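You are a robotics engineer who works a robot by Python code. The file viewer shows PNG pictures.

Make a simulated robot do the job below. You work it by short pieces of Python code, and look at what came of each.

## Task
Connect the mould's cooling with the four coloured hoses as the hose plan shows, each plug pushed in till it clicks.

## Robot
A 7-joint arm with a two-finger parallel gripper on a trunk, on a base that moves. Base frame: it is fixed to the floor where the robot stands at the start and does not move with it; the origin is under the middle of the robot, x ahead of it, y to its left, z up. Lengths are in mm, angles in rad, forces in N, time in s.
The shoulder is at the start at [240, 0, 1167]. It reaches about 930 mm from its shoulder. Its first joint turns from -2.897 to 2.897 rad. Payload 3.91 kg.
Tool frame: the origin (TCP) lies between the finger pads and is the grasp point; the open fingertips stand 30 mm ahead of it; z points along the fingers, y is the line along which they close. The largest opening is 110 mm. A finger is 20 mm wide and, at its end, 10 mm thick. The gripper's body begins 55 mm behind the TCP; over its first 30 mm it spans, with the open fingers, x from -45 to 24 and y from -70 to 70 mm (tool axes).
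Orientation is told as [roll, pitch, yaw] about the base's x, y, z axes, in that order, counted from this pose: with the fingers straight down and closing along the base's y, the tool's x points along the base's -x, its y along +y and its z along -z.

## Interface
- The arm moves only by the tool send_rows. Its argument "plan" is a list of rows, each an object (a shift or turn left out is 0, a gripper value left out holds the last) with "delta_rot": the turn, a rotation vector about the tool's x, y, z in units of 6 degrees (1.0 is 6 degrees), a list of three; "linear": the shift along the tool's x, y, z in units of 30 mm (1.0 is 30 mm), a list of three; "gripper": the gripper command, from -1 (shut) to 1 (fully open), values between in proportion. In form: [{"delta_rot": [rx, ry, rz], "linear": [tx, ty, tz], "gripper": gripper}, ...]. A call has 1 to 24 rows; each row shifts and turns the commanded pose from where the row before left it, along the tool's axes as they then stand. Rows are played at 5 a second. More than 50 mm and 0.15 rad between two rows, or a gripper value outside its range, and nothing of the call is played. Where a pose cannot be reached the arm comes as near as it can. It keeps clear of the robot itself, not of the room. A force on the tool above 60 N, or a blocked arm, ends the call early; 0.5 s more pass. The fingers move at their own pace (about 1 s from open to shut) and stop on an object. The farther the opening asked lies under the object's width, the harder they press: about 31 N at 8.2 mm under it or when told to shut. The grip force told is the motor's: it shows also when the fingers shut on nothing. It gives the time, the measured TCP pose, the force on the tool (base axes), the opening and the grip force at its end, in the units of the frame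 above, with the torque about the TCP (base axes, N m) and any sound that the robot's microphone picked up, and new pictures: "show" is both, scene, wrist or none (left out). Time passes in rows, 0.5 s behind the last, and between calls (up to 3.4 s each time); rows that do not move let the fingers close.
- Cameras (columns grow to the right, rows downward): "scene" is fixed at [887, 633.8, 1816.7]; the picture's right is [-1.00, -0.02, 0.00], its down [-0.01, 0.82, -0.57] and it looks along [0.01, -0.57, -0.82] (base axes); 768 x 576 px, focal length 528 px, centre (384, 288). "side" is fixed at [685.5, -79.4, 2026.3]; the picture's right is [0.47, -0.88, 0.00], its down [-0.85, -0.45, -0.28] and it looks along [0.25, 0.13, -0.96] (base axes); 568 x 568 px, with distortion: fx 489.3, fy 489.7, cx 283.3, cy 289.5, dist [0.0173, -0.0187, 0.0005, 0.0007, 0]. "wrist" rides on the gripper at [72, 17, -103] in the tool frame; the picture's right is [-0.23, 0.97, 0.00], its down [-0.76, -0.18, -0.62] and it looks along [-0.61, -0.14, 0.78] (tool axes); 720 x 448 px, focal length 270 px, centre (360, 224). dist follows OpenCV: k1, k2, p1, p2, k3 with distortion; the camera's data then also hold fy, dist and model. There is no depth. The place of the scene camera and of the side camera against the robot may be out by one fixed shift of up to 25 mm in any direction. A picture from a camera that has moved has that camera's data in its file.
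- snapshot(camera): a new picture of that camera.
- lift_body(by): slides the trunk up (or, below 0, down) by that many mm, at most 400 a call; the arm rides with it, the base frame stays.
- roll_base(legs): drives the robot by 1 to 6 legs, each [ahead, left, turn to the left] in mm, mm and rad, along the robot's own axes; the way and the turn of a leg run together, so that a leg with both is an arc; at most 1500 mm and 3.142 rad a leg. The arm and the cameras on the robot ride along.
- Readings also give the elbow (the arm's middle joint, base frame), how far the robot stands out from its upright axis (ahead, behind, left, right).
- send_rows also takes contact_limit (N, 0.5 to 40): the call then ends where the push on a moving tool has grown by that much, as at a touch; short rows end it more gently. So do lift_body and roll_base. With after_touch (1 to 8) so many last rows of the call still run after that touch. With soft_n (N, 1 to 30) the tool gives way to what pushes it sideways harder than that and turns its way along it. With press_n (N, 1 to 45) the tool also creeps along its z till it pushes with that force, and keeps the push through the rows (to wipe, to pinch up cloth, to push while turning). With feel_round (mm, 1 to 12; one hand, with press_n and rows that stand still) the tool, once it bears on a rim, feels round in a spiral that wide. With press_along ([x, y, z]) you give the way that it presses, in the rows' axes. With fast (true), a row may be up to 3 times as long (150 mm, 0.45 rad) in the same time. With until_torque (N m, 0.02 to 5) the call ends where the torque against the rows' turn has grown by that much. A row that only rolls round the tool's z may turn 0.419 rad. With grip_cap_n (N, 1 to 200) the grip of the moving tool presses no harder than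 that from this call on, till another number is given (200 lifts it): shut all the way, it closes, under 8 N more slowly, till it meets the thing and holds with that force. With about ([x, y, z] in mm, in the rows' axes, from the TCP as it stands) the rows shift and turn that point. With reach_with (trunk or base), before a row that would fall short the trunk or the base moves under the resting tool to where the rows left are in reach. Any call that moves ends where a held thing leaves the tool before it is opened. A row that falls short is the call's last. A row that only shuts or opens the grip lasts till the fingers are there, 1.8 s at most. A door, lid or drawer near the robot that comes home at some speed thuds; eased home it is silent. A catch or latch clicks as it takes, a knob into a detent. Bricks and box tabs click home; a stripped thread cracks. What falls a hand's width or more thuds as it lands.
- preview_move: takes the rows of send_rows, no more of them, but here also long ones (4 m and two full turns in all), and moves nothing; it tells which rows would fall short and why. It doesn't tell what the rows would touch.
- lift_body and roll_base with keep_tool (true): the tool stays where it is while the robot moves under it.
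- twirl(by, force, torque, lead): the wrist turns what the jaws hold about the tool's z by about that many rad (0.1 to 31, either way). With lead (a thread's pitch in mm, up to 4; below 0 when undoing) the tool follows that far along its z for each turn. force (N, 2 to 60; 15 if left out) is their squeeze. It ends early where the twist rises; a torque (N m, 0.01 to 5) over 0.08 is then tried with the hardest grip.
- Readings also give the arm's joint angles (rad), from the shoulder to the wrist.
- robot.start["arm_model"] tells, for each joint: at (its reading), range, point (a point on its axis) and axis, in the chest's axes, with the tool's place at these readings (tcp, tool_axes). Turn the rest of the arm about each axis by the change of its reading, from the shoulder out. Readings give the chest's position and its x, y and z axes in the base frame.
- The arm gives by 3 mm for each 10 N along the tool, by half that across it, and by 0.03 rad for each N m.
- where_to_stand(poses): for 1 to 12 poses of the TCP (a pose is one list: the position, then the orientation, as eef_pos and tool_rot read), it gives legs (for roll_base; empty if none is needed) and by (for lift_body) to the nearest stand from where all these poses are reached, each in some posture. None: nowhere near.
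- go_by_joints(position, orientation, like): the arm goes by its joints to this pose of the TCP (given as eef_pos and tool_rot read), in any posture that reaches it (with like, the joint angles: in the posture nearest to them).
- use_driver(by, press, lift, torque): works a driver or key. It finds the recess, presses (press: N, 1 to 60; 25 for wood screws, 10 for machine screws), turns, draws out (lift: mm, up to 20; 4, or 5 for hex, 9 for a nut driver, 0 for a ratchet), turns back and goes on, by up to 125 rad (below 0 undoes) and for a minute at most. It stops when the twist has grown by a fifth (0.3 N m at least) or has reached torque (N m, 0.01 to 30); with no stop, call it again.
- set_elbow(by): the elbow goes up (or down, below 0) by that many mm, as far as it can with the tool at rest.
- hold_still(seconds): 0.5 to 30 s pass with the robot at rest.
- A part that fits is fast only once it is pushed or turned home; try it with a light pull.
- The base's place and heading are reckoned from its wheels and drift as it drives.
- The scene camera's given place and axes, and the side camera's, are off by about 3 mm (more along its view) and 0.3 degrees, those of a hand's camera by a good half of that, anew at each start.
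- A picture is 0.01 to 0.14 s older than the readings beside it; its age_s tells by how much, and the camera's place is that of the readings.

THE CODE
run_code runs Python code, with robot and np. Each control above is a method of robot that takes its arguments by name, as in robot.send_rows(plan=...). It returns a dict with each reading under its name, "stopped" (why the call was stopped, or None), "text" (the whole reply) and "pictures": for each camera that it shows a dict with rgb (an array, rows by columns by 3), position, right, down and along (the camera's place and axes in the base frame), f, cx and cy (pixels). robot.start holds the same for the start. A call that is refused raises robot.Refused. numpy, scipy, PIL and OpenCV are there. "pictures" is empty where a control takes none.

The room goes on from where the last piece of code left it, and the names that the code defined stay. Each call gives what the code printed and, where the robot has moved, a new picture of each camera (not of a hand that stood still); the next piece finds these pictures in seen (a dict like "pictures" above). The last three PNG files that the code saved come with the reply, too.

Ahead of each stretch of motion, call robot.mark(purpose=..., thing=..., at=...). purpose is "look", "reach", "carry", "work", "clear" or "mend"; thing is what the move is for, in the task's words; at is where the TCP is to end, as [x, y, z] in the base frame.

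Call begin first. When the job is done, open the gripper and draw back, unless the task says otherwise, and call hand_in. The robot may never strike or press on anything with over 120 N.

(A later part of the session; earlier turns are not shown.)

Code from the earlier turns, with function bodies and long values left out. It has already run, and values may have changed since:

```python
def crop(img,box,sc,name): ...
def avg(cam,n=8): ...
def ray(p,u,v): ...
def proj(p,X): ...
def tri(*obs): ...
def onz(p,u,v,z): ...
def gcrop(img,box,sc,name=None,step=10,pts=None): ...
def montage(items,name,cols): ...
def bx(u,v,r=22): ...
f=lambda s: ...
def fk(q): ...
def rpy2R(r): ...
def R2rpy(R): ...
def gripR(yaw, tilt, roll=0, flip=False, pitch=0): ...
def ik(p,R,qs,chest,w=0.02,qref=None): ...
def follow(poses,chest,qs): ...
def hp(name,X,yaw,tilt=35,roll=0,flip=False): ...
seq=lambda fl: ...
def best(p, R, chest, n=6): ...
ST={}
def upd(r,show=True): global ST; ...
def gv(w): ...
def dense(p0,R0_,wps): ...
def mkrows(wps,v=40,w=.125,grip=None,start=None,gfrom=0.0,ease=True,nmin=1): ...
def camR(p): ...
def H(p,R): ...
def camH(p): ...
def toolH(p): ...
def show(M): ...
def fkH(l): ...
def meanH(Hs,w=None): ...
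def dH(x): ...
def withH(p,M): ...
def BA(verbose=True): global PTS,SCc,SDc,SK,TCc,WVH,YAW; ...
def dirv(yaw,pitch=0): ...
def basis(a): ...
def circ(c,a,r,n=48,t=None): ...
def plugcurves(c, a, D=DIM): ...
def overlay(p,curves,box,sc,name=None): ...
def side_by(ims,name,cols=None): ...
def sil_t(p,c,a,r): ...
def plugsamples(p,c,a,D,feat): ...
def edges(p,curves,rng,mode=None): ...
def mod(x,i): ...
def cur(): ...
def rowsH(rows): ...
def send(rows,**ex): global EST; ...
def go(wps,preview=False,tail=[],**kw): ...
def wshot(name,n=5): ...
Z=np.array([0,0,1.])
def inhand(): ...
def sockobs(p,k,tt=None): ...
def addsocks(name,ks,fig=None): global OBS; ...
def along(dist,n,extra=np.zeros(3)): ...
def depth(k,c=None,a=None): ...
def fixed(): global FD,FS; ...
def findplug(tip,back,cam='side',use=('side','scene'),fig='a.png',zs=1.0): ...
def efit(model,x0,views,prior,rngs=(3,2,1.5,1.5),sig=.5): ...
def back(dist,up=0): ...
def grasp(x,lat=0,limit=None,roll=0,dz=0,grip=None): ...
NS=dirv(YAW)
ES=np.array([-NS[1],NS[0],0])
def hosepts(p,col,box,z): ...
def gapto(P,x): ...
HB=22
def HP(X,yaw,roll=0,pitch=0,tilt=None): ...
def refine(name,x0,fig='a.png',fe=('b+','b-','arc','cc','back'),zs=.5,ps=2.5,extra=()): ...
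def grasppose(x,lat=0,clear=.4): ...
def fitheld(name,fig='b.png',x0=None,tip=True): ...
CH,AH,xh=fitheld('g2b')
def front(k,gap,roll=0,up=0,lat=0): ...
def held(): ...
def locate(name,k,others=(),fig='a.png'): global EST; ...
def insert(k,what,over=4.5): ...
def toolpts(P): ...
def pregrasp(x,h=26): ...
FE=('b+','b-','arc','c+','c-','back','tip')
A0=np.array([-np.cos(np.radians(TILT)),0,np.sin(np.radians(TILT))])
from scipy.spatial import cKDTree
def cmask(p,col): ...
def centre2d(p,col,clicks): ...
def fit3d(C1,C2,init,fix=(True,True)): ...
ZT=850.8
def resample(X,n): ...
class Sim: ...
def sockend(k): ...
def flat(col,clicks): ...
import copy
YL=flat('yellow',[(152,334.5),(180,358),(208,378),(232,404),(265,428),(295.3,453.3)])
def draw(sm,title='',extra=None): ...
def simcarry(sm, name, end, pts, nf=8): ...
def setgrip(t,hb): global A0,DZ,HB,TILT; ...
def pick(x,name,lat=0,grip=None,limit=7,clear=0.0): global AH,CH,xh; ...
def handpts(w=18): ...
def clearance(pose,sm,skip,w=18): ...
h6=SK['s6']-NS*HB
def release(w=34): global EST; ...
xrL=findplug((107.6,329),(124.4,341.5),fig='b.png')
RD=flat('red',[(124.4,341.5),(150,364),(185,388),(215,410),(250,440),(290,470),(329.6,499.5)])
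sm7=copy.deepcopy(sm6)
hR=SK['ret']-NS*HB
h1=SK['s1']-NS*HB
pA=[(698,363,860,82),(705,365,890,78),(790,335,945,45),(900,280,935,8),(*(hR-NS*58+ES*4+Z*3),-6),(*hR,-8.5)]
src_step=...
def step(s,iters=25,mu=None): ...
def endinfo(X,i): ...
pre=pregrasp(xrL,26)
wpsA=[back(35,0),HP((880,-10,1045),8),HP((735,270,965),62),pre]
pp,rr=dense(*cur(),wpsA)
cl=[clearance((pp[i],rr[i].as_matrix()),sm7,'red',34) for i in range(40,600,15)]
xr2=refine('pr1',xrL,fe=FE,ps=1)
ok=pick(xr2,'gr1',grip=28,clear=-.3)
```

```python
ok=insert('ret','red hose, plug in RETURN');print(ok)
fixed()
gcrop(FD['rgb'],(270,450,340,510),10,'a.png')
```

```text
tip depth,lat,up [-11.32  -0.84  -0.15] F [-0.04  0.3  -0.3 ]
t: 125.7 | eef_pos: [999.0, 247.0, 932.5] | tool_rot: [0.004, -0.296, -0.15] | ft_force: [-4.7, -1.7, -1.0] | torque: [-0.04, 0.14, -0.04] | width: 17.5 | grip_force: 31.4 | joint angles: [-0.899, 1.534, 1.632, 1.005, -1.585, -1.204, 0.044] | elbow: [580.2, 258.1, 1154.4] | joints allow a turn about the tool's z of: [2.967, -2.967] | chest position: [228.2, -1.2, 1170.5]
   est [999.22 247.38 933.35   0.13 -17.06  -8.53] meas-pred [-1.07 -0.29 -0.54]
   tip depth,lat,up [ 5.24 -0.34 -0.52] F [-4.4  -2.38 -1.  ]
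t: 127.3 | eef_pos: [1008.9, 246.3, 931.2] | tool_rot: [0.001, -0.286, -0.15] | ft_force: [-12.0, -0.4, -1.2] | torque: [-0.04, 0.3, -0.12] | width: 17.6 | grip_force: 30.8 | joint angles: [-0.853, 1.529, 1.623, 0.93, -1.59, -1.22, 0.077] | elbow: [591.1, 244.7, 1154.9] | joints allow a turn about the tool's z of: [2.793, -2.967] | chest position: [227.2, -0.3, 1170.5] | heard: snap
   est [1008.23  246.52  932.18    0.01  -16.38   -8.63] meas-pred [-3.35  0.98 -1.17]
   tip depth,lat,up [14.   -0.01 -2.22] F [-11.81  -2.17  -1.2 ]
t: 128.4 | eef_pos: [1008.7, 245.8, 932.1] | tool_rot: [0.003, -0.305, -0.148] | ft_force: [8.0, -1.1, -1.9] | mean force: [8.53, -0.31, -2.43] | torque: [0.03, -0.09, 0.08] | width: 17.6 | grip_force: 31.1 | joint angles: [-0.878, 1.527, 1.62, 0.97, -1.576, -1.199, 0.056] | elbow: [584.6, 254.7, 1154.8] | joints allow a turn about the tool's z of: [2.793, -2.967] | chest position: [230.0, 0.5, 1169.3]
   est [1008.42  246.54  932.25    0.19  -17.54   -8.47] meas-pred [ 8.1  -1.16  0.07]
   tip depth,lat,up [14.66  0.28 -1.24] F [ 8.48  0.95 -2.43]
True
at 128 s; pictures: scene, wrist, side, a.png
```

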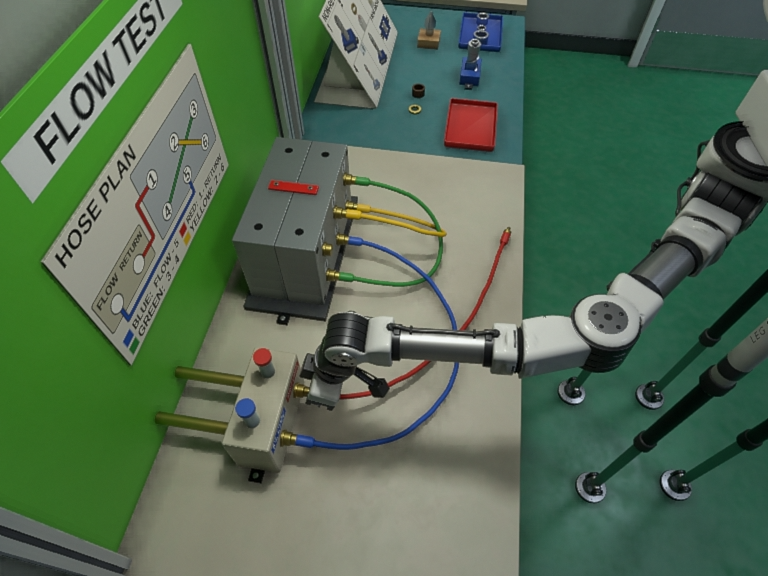

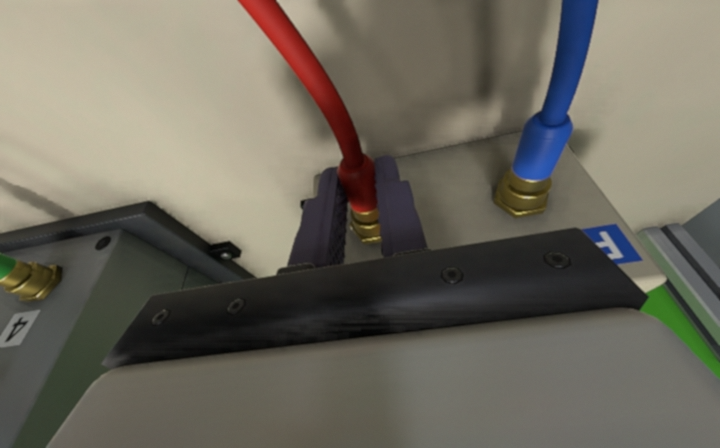

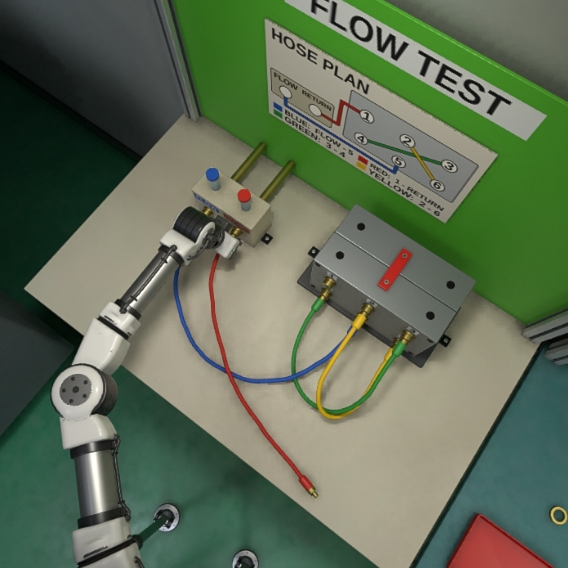

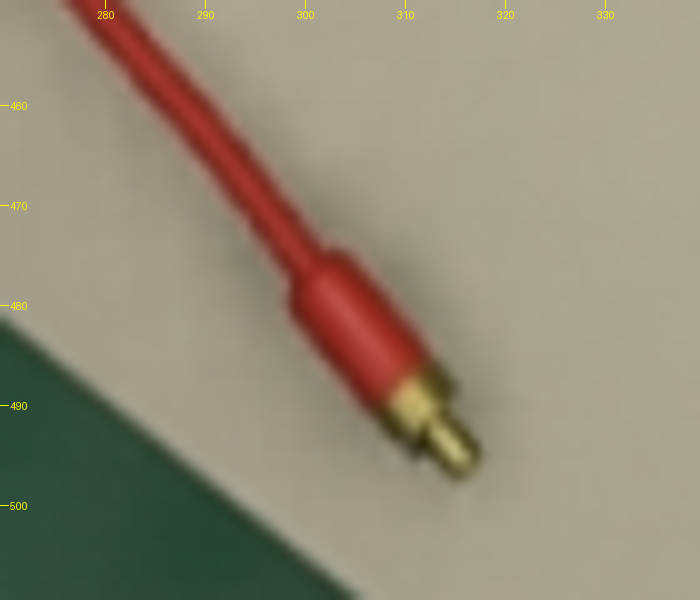

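```python
xq=findplug((316.5,496),(300.8,476.8),fig='b.png')
C1=centre2d(FD,'red',[(217,255),(212,300),(222,352),(240,398),(270,440),(300.8,476.8)])
RC_=np.array([onz(FD,u,v,z) for (u,v),z in zip(C1[::5],np.interp(np.linspace(0,1,30),[0,.25,.5,.8,1],[905,885,868,856,857]))]);RC_=np.vstack([SK['ret']-NS*41,RC_[1:]])
sm8=copy.deepcopy(sm7);sm8.mu=1;sm8.add('red',RC_,597,[sockend('ret'),None]);sm8.step();sm8.step()
hq=xq[:3]-dirv(xq[3])*HB
ptsR=[(*hq,xq[3]),(hq[0]+8,hq[1]+4,890,xq[3]+4),(690,-125,965,-82),(780,-65,1015,-48),(875,-15,1008,-19),(*(h1-NS*50+Z*3),-10),(*h1,-8.5)]
sm9,ims=simcarry(sm8,'red',1,ptsR,6);side_by(ims,'a.png',3)
pre=pregrasp(xq,26)
wpsA=[back(35,0),HP((920,180,995),-25),HP((735,-20,1000),-78),HP((630,-150,935),-108),pre]
wpsB=[HP(q[:3],q[3]) for q in ptsR]
pp,rr=dense(*cur(),wpsA+wpsB)
cl=[clearance((pp[i],rr[i].as_matrix()),sm8,'red',34) for i in range(20,600,8)]
print({k:min(c[k] for c in cl) for k in ('green','blue','yellow','table')})
rows=mkrows(wpsA+wpsB,v=80,w=.27,ease=False);print(len(rows),robot.preview_move(plan=rows)['text'])
follow([('a',*w_) for w_ in wpsA+wpsB[:3]],np.array(ST['chest position']),np.array(ST['joint angles']))
```

```text
plug [ 606.97 -193.95  859.15 -111.7     0.37] sd [0.31 0.4  0.72 0.79 1.88] 0.2
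{'green': 71, 'blue': 63, 'yellow': 34, 'table': 0}
17 every row is in reach
a [-0.92  1.57  1.6   1.05 -1.59 -1.24  0.02] 0.0 elbow [ 575.  266. 1169.]
a [-1.14  1.64  1.54  1.52 -1.66 -1.31  0.05] 0.0 elbow [ 513.  311. 1197.]
a [-1.2   1.61  1.45  2.18 -1.78 -1.37  0.39] 0.0 elbow [ 492.  323. 1188.]
a [-0.93  1.54  1.61  2.38 -1.65 -1.3   0.45] 0.0 elbow [ 574.  267. 1156.]
a [-0.85  1.48  1.74  2.37 -1.51 -1.25  0.44] 0.0 elbow [ 591.  248. 1130.]
a [-0.85  1.45  1.81  2.35 -1.44 -1.22  0.45] 0.0 elbow [ 590.  246. 1117.]
a [-0.87  1.48  1.73  2.37 -1.51 -1.25  0.39] 0.0 elbow [ 587.  252. 1132.]
a [-0.99  1.58  1.53  2.31 -1.64 -1.3   0.11] 0.0 elbow [ 558.  281. 1173.]
at 128 s; pictures: scene, wrist, side, b.png, a.png
```

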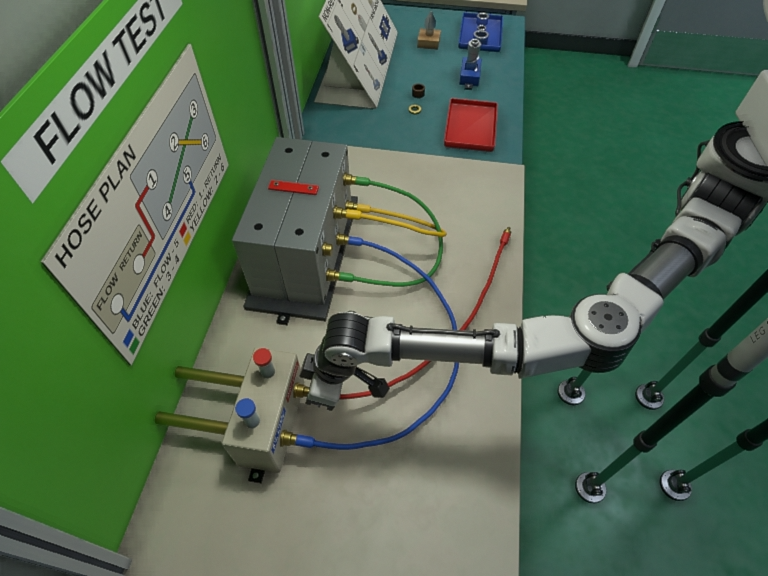

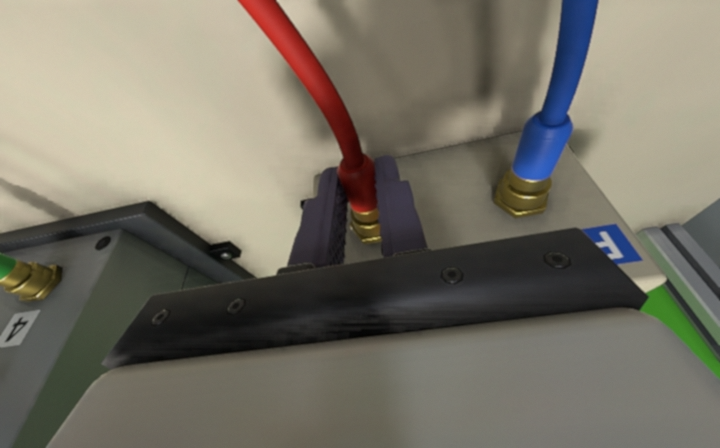

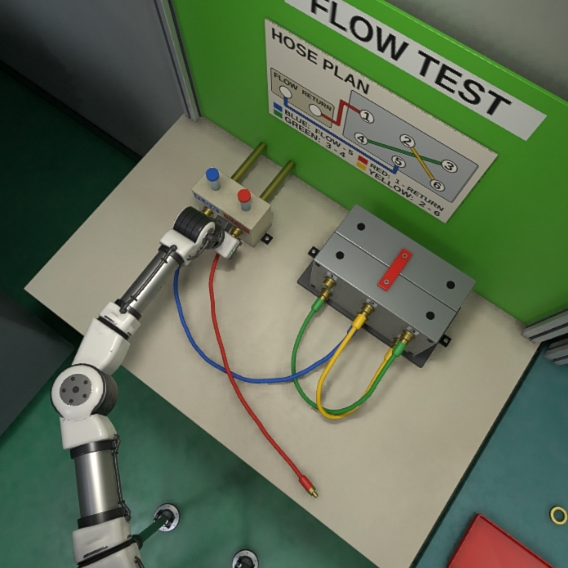

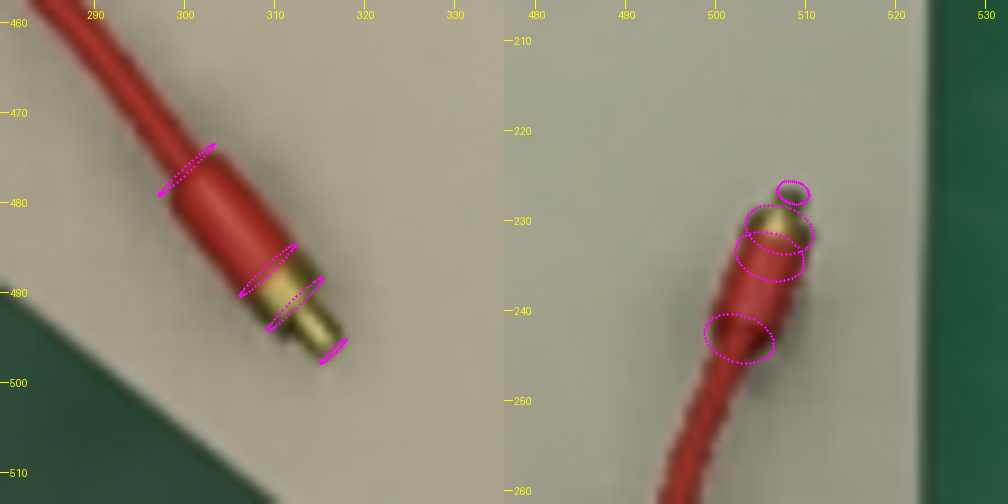

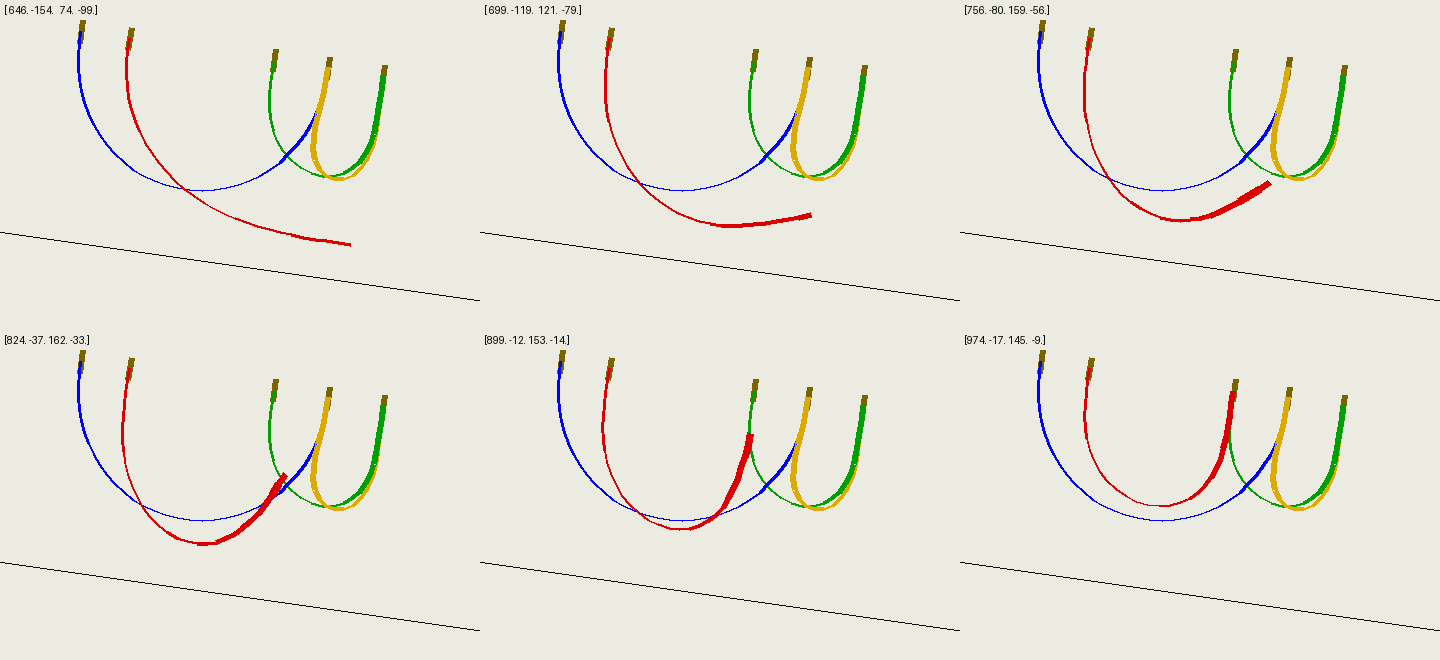

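```python
robot.mark(purpose='clear',thing='red hose, plug in RETURN',at=[float(v) for v in wpsA[0][0]])
release(34)
robot.mark(purpose='reach',thing='red hose, right plug',at=[float(v) for v in grasppose([*xq[:4],0])[0]])
wpsA[0]=back(35,0)
go(wpsA,v=44,w=.13)
p=wshot('pr2')
xq2=refine('pr2',xq,fe=FE,ps=1)
```

```text
t: 130.1 | eef_pos: [1007.3, 245.7, 932.9] | tool_rot: [0.0, -0.308, -0.148] | ft_force: [0.2, 1.0, -0.6] | mean force: [-0.3, 0.5, 0.1] | torque: [0.02, 0.02, 0.02] | width: 33.6 | grip_force: 0.2 | joint angles: [-0.874, 1.525, 1.62, 0.967, -1.574, -1.199, 0.054] | elbow: [587.1, 254.1, 1151.3] | joints allow a turn about the tool's z of: [2.793, -2.967] | chest position: [228.0, -0.1, 1170.1]
   est [1008.02  245.99  932.22    0.14  -17.58   -8.43] meas-pred [-0.6  -0.82 -0.05]
t: 134.9 | eef_pos: [614.2, -163.7, 912.8] | tool_rot: [-0.009, -0.296, -1.948] | ft_force: [0.2, -0.2, 0.4] | torque: [0.0, 0.01, -0.03] | width: 33.6 | grip_force: 0.1 | joint angles: [-0.86, 1.482, 1.735, 2.377, -1.524, -1.258, 0.445] | elbow: [587.1, 248.9, 1132.6] | joints allow a turn about the tool's z of: [2.443, -3.491] | chest position: [228.0, -0.1, 1170.1]
   est [ 614.15 -163.59  912.85   -0.52  -16.9  -111.63] meas-pred [-4.24  1.68  4.18]
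refined [ 606.61 -193.47  859.53 -112.28   -1.32    0.      0.      0.  ] sd [0.27 0.45 0.43 0.41 0.49] 0.13
at 135 s; pictures: scene, wrist, side, a.png
```

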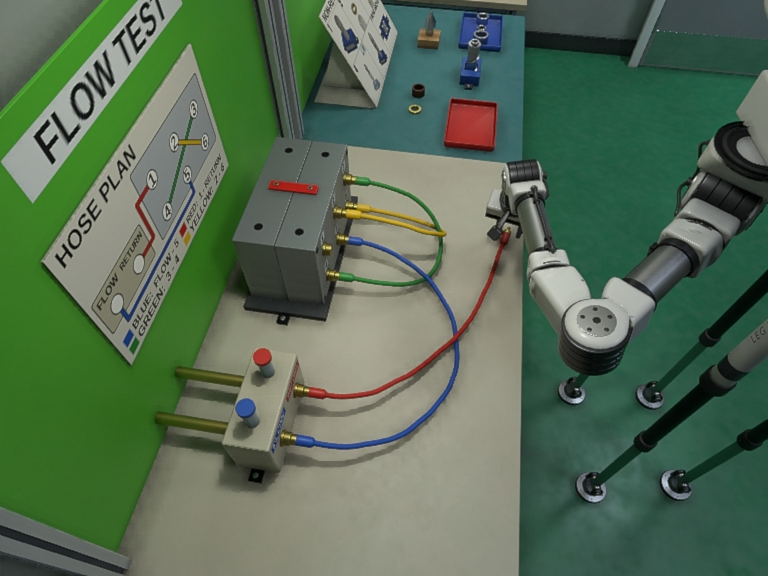

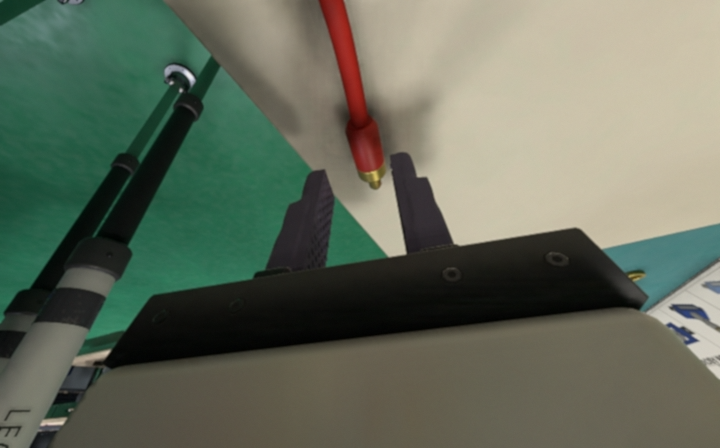

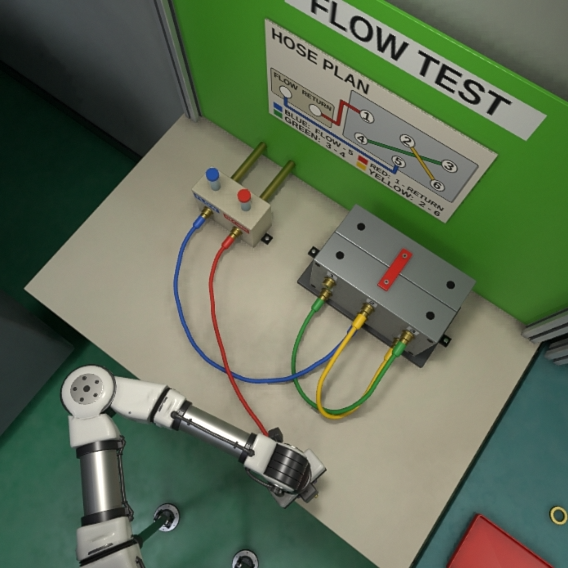

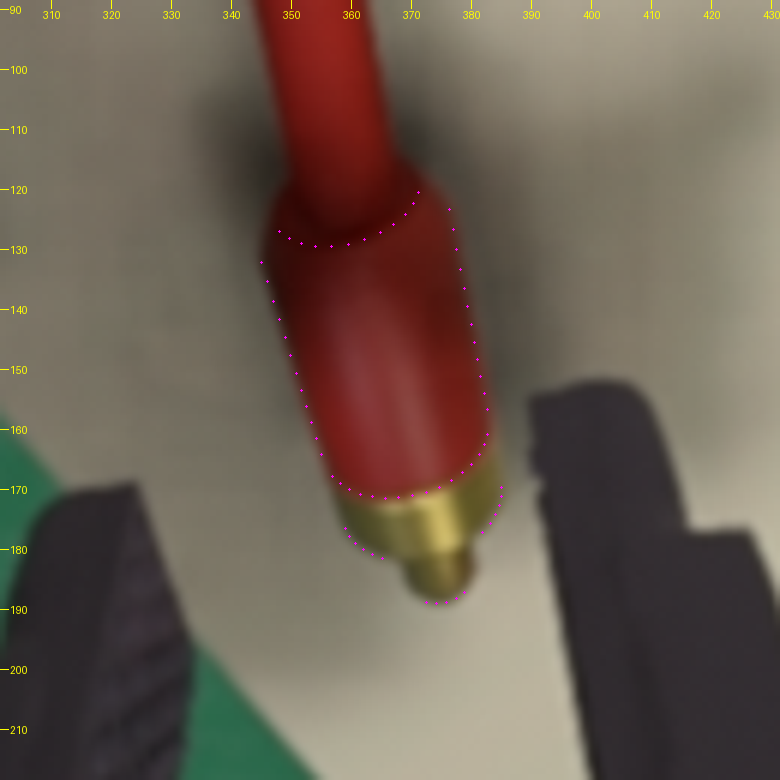

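```python
xq2[4]=0
ok=pick(xq2,'gr2',grip=28,clear=-.3)
if ok and xh[2]>-1.0 and abs(xh[3])<4:
    AH=A0.copy()
    robot.mark(purpose='carry',thing='red hose, right plug to socket 1',at=[float(v) for v in front('s1',-13)[0]])
    wps=[HP(q[:3],q[3]) for q in ptsR[1:5]]+[HP(SK['s1']-NS*78+Z*3,-10.5),front('s1',12)]
    r=go(wps,v=30,w=.1)
    p=wshot('i1')
    e=locate('i1','s1',());_=fitheld('i1',x0=xh)
```

```text
t: 136.7 | eef_pos: [619.7, -165.3, 882.0] | tool_rot: [0.002, -0.299, -1.961] | ft_force: [-0.4, 0.3, -0.3] | torque: [-0.02, 0.01, -0.01] | width: 28.4 | grip_force: 0.1 | joint angles: [-0.859, 1.44, 1.81, 2.344, -1.445, -1.223, 0.478] | elbow: [585.1, 247.8, 1115.8] | joints allow a turn about the tool's z of: [2.443, -3.491] | chest position: [228.0, -0.1, 1170.1]
   est [ 619.14 -164.99  882.01    0.08  -17.14 -112.31] meas-pred [ 1.24 -0.12  0.06]
t: 137.4 | eef_pos: [619.8, -165.3, 881.9] | tool_rot: [0.002, -0.299, -1.961] | ft_force: [0.0, 0.7, 0.0] | mean force: [0.0, -0.25, -0.09] | torque: [-0.02, 0.0, -0.03] | width: 17.7 | grip_force: 31.4 | joint angles: [-0.859, 1.44, 1.81, 2.344, -1.445, -1.223, 0.478] | elbow: [585.1, 247.8, 1115.8] | joints allow a turn about the tool's z of: [2.443, -3.491] | chest position: [228.0, -0.1, 1170.1]
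   est [ 619.44 -165.01  881.98    0.11  -17.19 -112.32] meas-pred [ 0.45 -0.04 -0.05]
held: fwd,y,up,pitchdown,yaw [ 0.08 -0.25  0.39  1.69 -0.09] sd [0.61 0.19 0.53 0.37 0.37] 0.16
t: 142.2 | eef_pos: [944.1, -12.3, 1018.6] | tool_rot: [-0.002, -0.294, -0.15] | ft_force: [-0.4, -0.6, -0.8] | torque: [-0.01, -0.03, 0.01] | width: 17.7 | grip_force: 30.9 | joint angles: [-0.782, 1.677, 1.566, 1.571, -1.501, -1.34, -0.658] | elbow: [608.8, 227.8, 1207.0] | joints allow a turn about the tool's z of: [3.665, -2.269] | chest position: [228.1, -0.1, 1170.1]
   est [ 943.68  -12.35 1017.96   -0.05  -16.86   -8.6 ] meas-pred [-0.25 -0.   -0.36]
locate [-0.21 -0.42 -0.19  0.01 -0.01  0.01] sd [0.53 0.2  0.61] 0.13
   tip depth,lat,up [-12.07  -0.57  -0.1 ] F [-0.31 -0.65 -0.8 ]
held: fwd,y,up,pitchdown,yaw [ 0.09 -0.32  0.15  2.51 -0.1 ] sd [0.63 0.21 0.54 0.49 0.42] 0.12
at 142 s; pictures: scene, wrist, side, a.png, b.png
```

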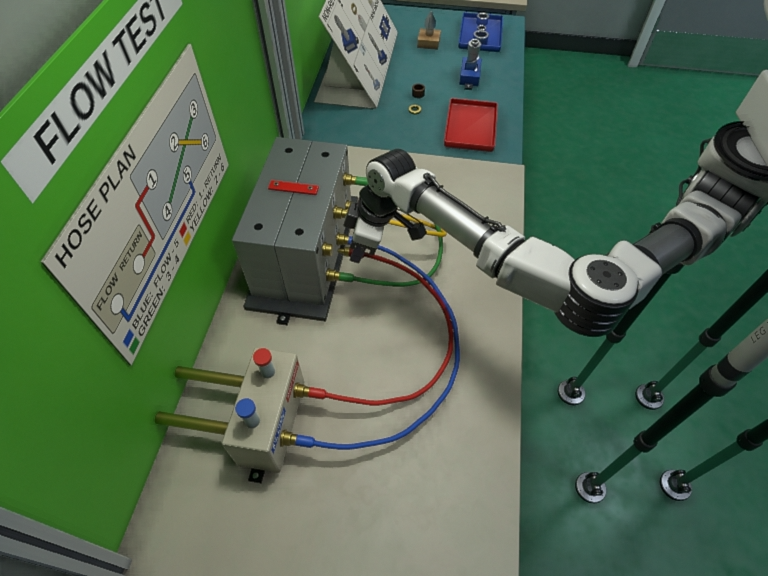

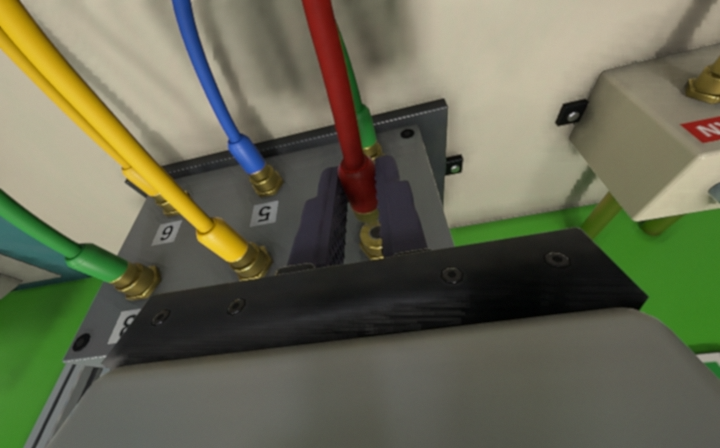

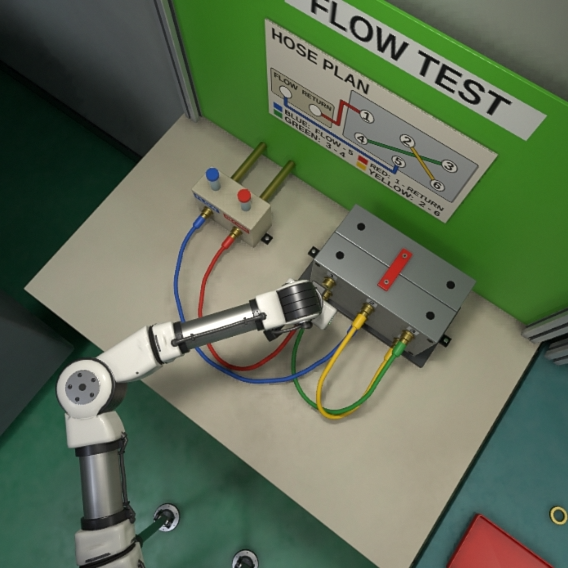

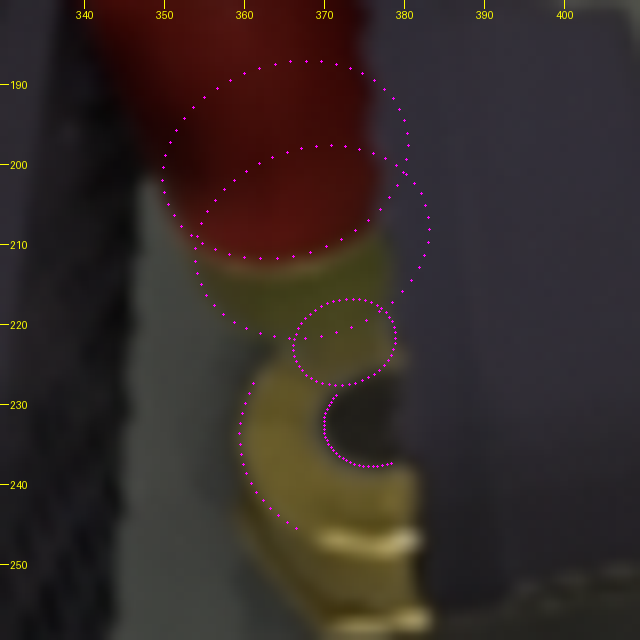

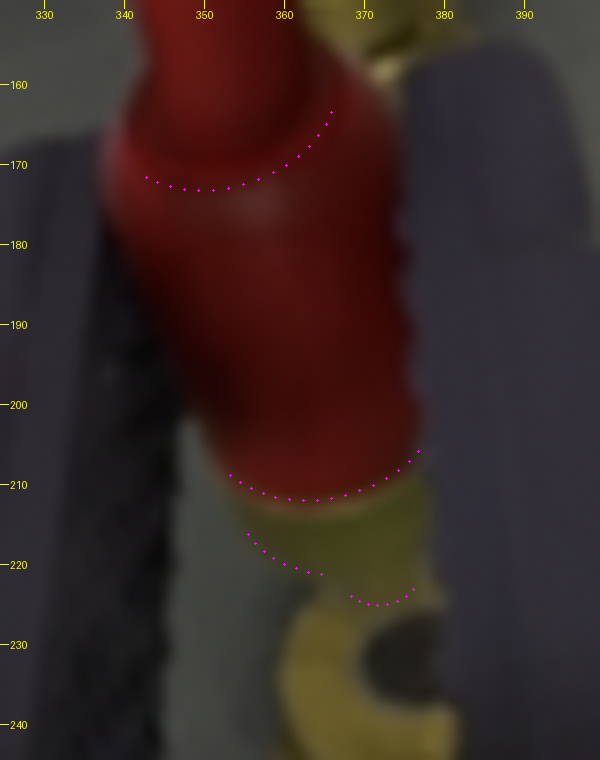

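```python
ok=insert('s1','red hose, plug in socket 1');print(ok)
```

```text
tip depth,lat,up [-12.07  -0.57  -0.1 ] F [-0.31 -0.65 -0.8 ]
t: 143.6 | eef_pos: [959.7, -13.6, 1018.0] | tool_rot: [-0.003, -0.288, -0.153] | ft_force: [-4.6, 1.2, -0.5] | torque: [0.01, 0.09, -0.02] | width: 17.7 | grip_force: 31.0 | joint angles: [-0.74, 1.682, 1.58, 1.492, -1.518, -1.333, -0.62] | elbow: [616.9, 213.3, 1211.4] | joints allow a turn about the tool's z of: [3.491, -2.443] | chest position: [227.6, 0.0, 1170.2]
   est [ 960.87  -14.34 1018.14   -0.12  -16.67   -8.65] meas-pred [-1.27  0.83 -0.25]
   tip depth,lat,up [ 5.    0.35 -0.32] F [-4.73  0.51 -0.5 ]
t: 144.9 | eef_pos: [969.3, -17.0, 1018.5] | tool_rot: [-0.002, -0.28, -0.153] | ft_force: [-12.5, 1.4, -0.7] | torque: [0.02, 0.28, 0.0] | width: 17.6 | grip_force: 30.7 | joint angles: [-0.709, 1.677, 1.578, 1.438, -1.524, -1.346, -0.593] | elbow: [625.7, 205.2, 1205.9] | joints allow a turn about the tool's z of: [3.491, -2.443] | chest position: [226.3, 1.4, 1169.4] | heard: snap
   est [ 968.96  -15.78 1017.8    -0.08  -16.     -8.73] meas-pred [-4.28  0.42 -0.34]
   tip depth,lat,up [12.93  0.09 -1.18] F [-12.57  -0.46  -0.7 ]
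t: 146.0 | eef_pos: [970.4, -15.4, 1016.5] | tool_rot: [-0.002, -0.302, -0.151] | ft_force: [8.8, -2.0, -0.2] | mean force: [8.78, -1.89, -0.94] | torque: [-0.04, -0.17, -0.01] | width: 17.6 | grip_force: 31.7 | joint angles: [-0.726, 1.676, 1.574, 1.468, -1.504, -1.326, -0.611] | elbow: [620.1, 211.9, 1208.1] | joints allow a turn about the tool's z of: [3.491, -2.443] | chest position: [229.6, -0.5, 1169.0]
   est [ 970.    -15.47 1017.04   -0.1   -17.36   -8.64] meas-pred [ 8.95 -0.88 -0.76]
   tip depth,lat,up [14.46  0.6  -0.88] F [ 8.96 -0.57 -0.94]
True
at 146 s; pictures: scene, wrist, side
```

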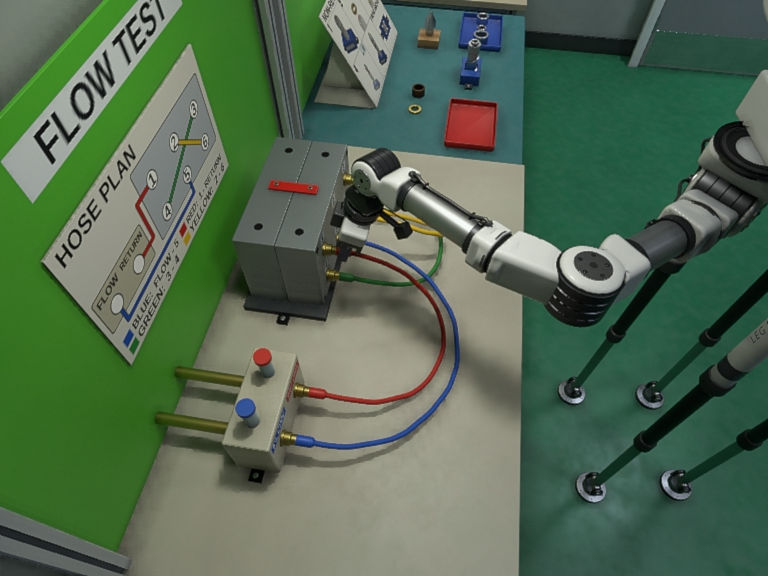

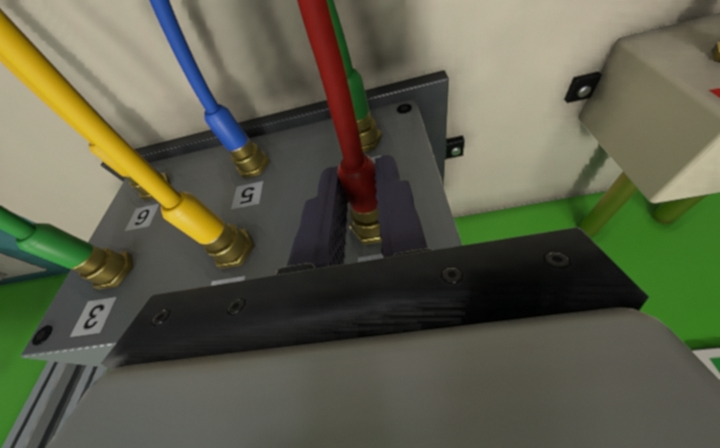

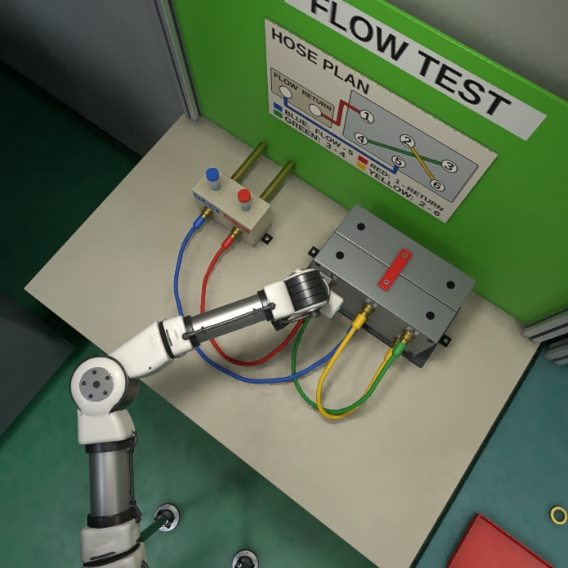

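```python
endp=(np.array([740,-20,1130.]),gripR(YAW,25))
robot.mark(purpose='clear',thing='red hose, plug in socket 1',at=[float(v) for v in endp[0]])
release(34)
go([back(38,0),(np.array([880,-8,1100.]),gripR(YAW,20)),endp],v=42,grip=110,gfrom=.3)
fixed();p=wshot('end')
cv=lambda k:[circ(SK[k]-NS*s,NS,9,n=24) for s in (10.5,40.5)]
side_by([overlay(FS,sum([cv(k) for k in ('s1','s2','s3','s4','s5','s6')],[]),(310,165,380,290),7),overlay(FS,cv('ret')+cv('flow'),(270,370,340,460),7),overlay(FD,[],(295,265,425,380),5)],'a.png')
```

```text
t: 148.3 | eef_pos: [968.5, -16.5, 1022.8] | tool_rot: [-0.002, -0.296, -0.149] | ft_force: [-1.4, 0.7, 0.2] | mean force: [-0.03, -0.06, -0.13] | torque: [0.0, 0.0, 0.0] | width: 33.7 | grip_force: 0.0 | joint angles: [-0.721, 1.679, 1.567, 1.457, -1.515, -1.34, -0.606] | elbow: [619.3, 213.2, 1207.5] | joints allow a turn about the tool's z of: [3.491, -2.443] | chest position: [228.0, -0.4, 1170.5]
   est [ 968.76  -16.26 1022.71   -0.19  -16.93   -8.56] meas-pred [-1.24 -0.79  5.67]
t: 151.3 | eef_pos: [737.5, -20.9, 1127.1] | tool_rot: [0.006, -0.437, -0.147] | ft_force: [-0.5, 0.8, -0.4] | torque: [0.02, -0.03, -0.04] | width: 109.4 | grip_force: 0.0 | joint angles: [-1.201, 1.836, 1.227, 2.314, -1.62, -1.414, -1.045] | elbow: [483.0, 306.5, 1277.3] | joints allow a turn about the tool's z of: [4.014, -1.92] | chest position: [228.2, -0.4, 1170.5]
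   est [ 737.71  -20.44 1127.31    0.38  -25.01   -8.44] meas-pred [-2.29 -0.44 -2.69]
at 151 s; pictures: scene, wrist, side, a.png
```

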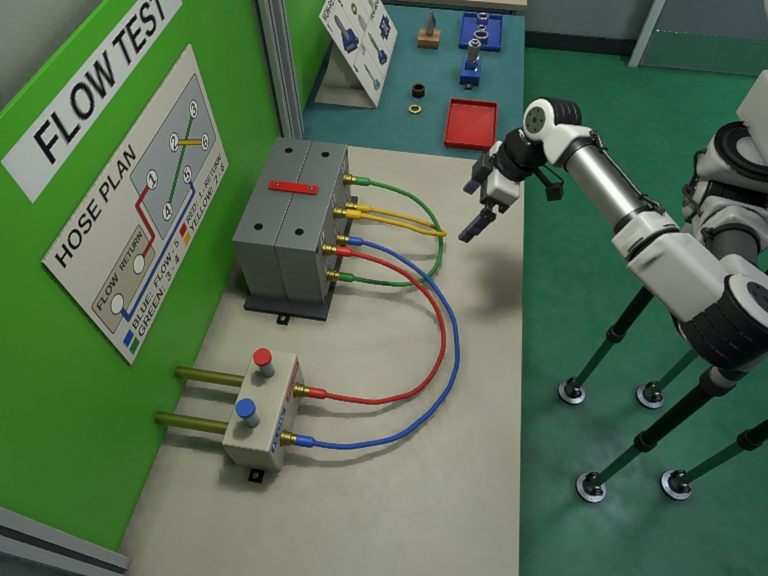

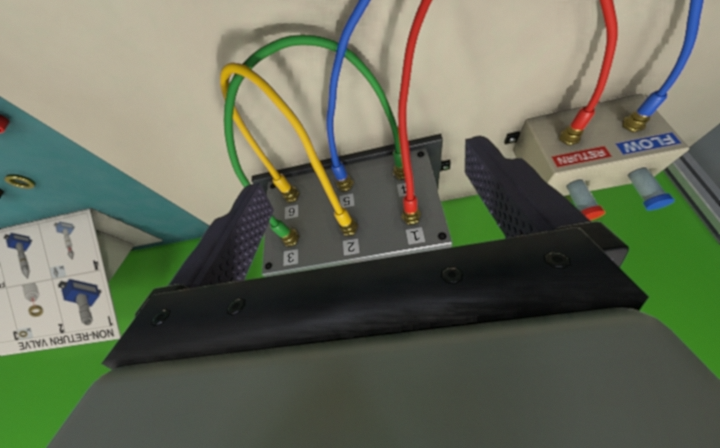

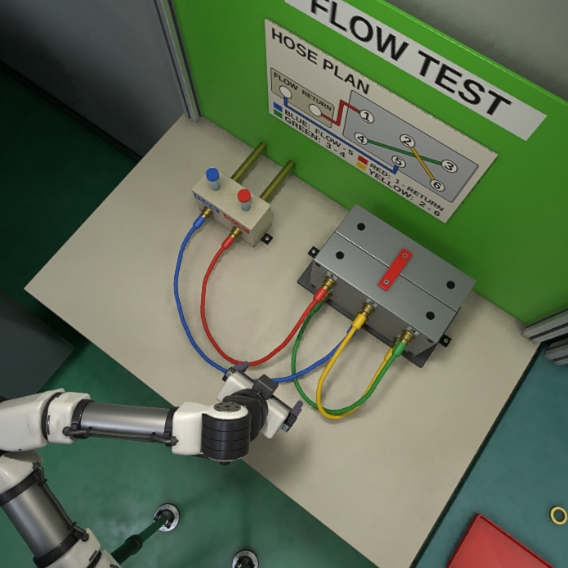

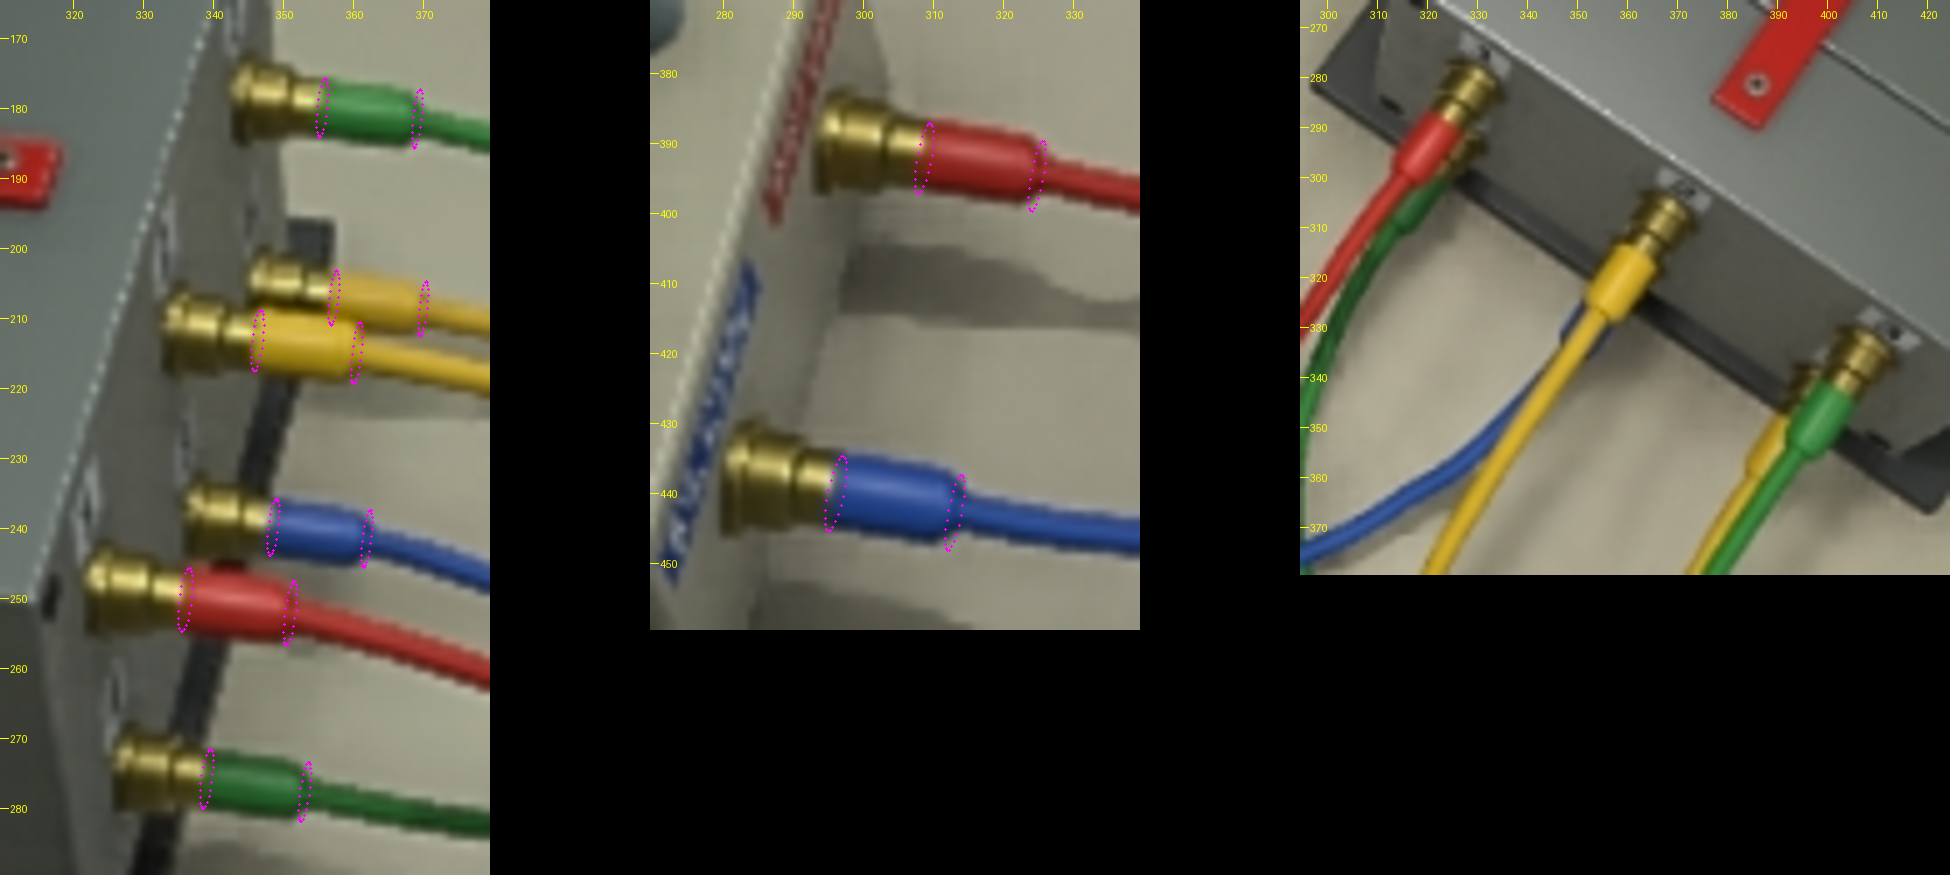

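Request:
hand_in()

```text
Handed in.
```

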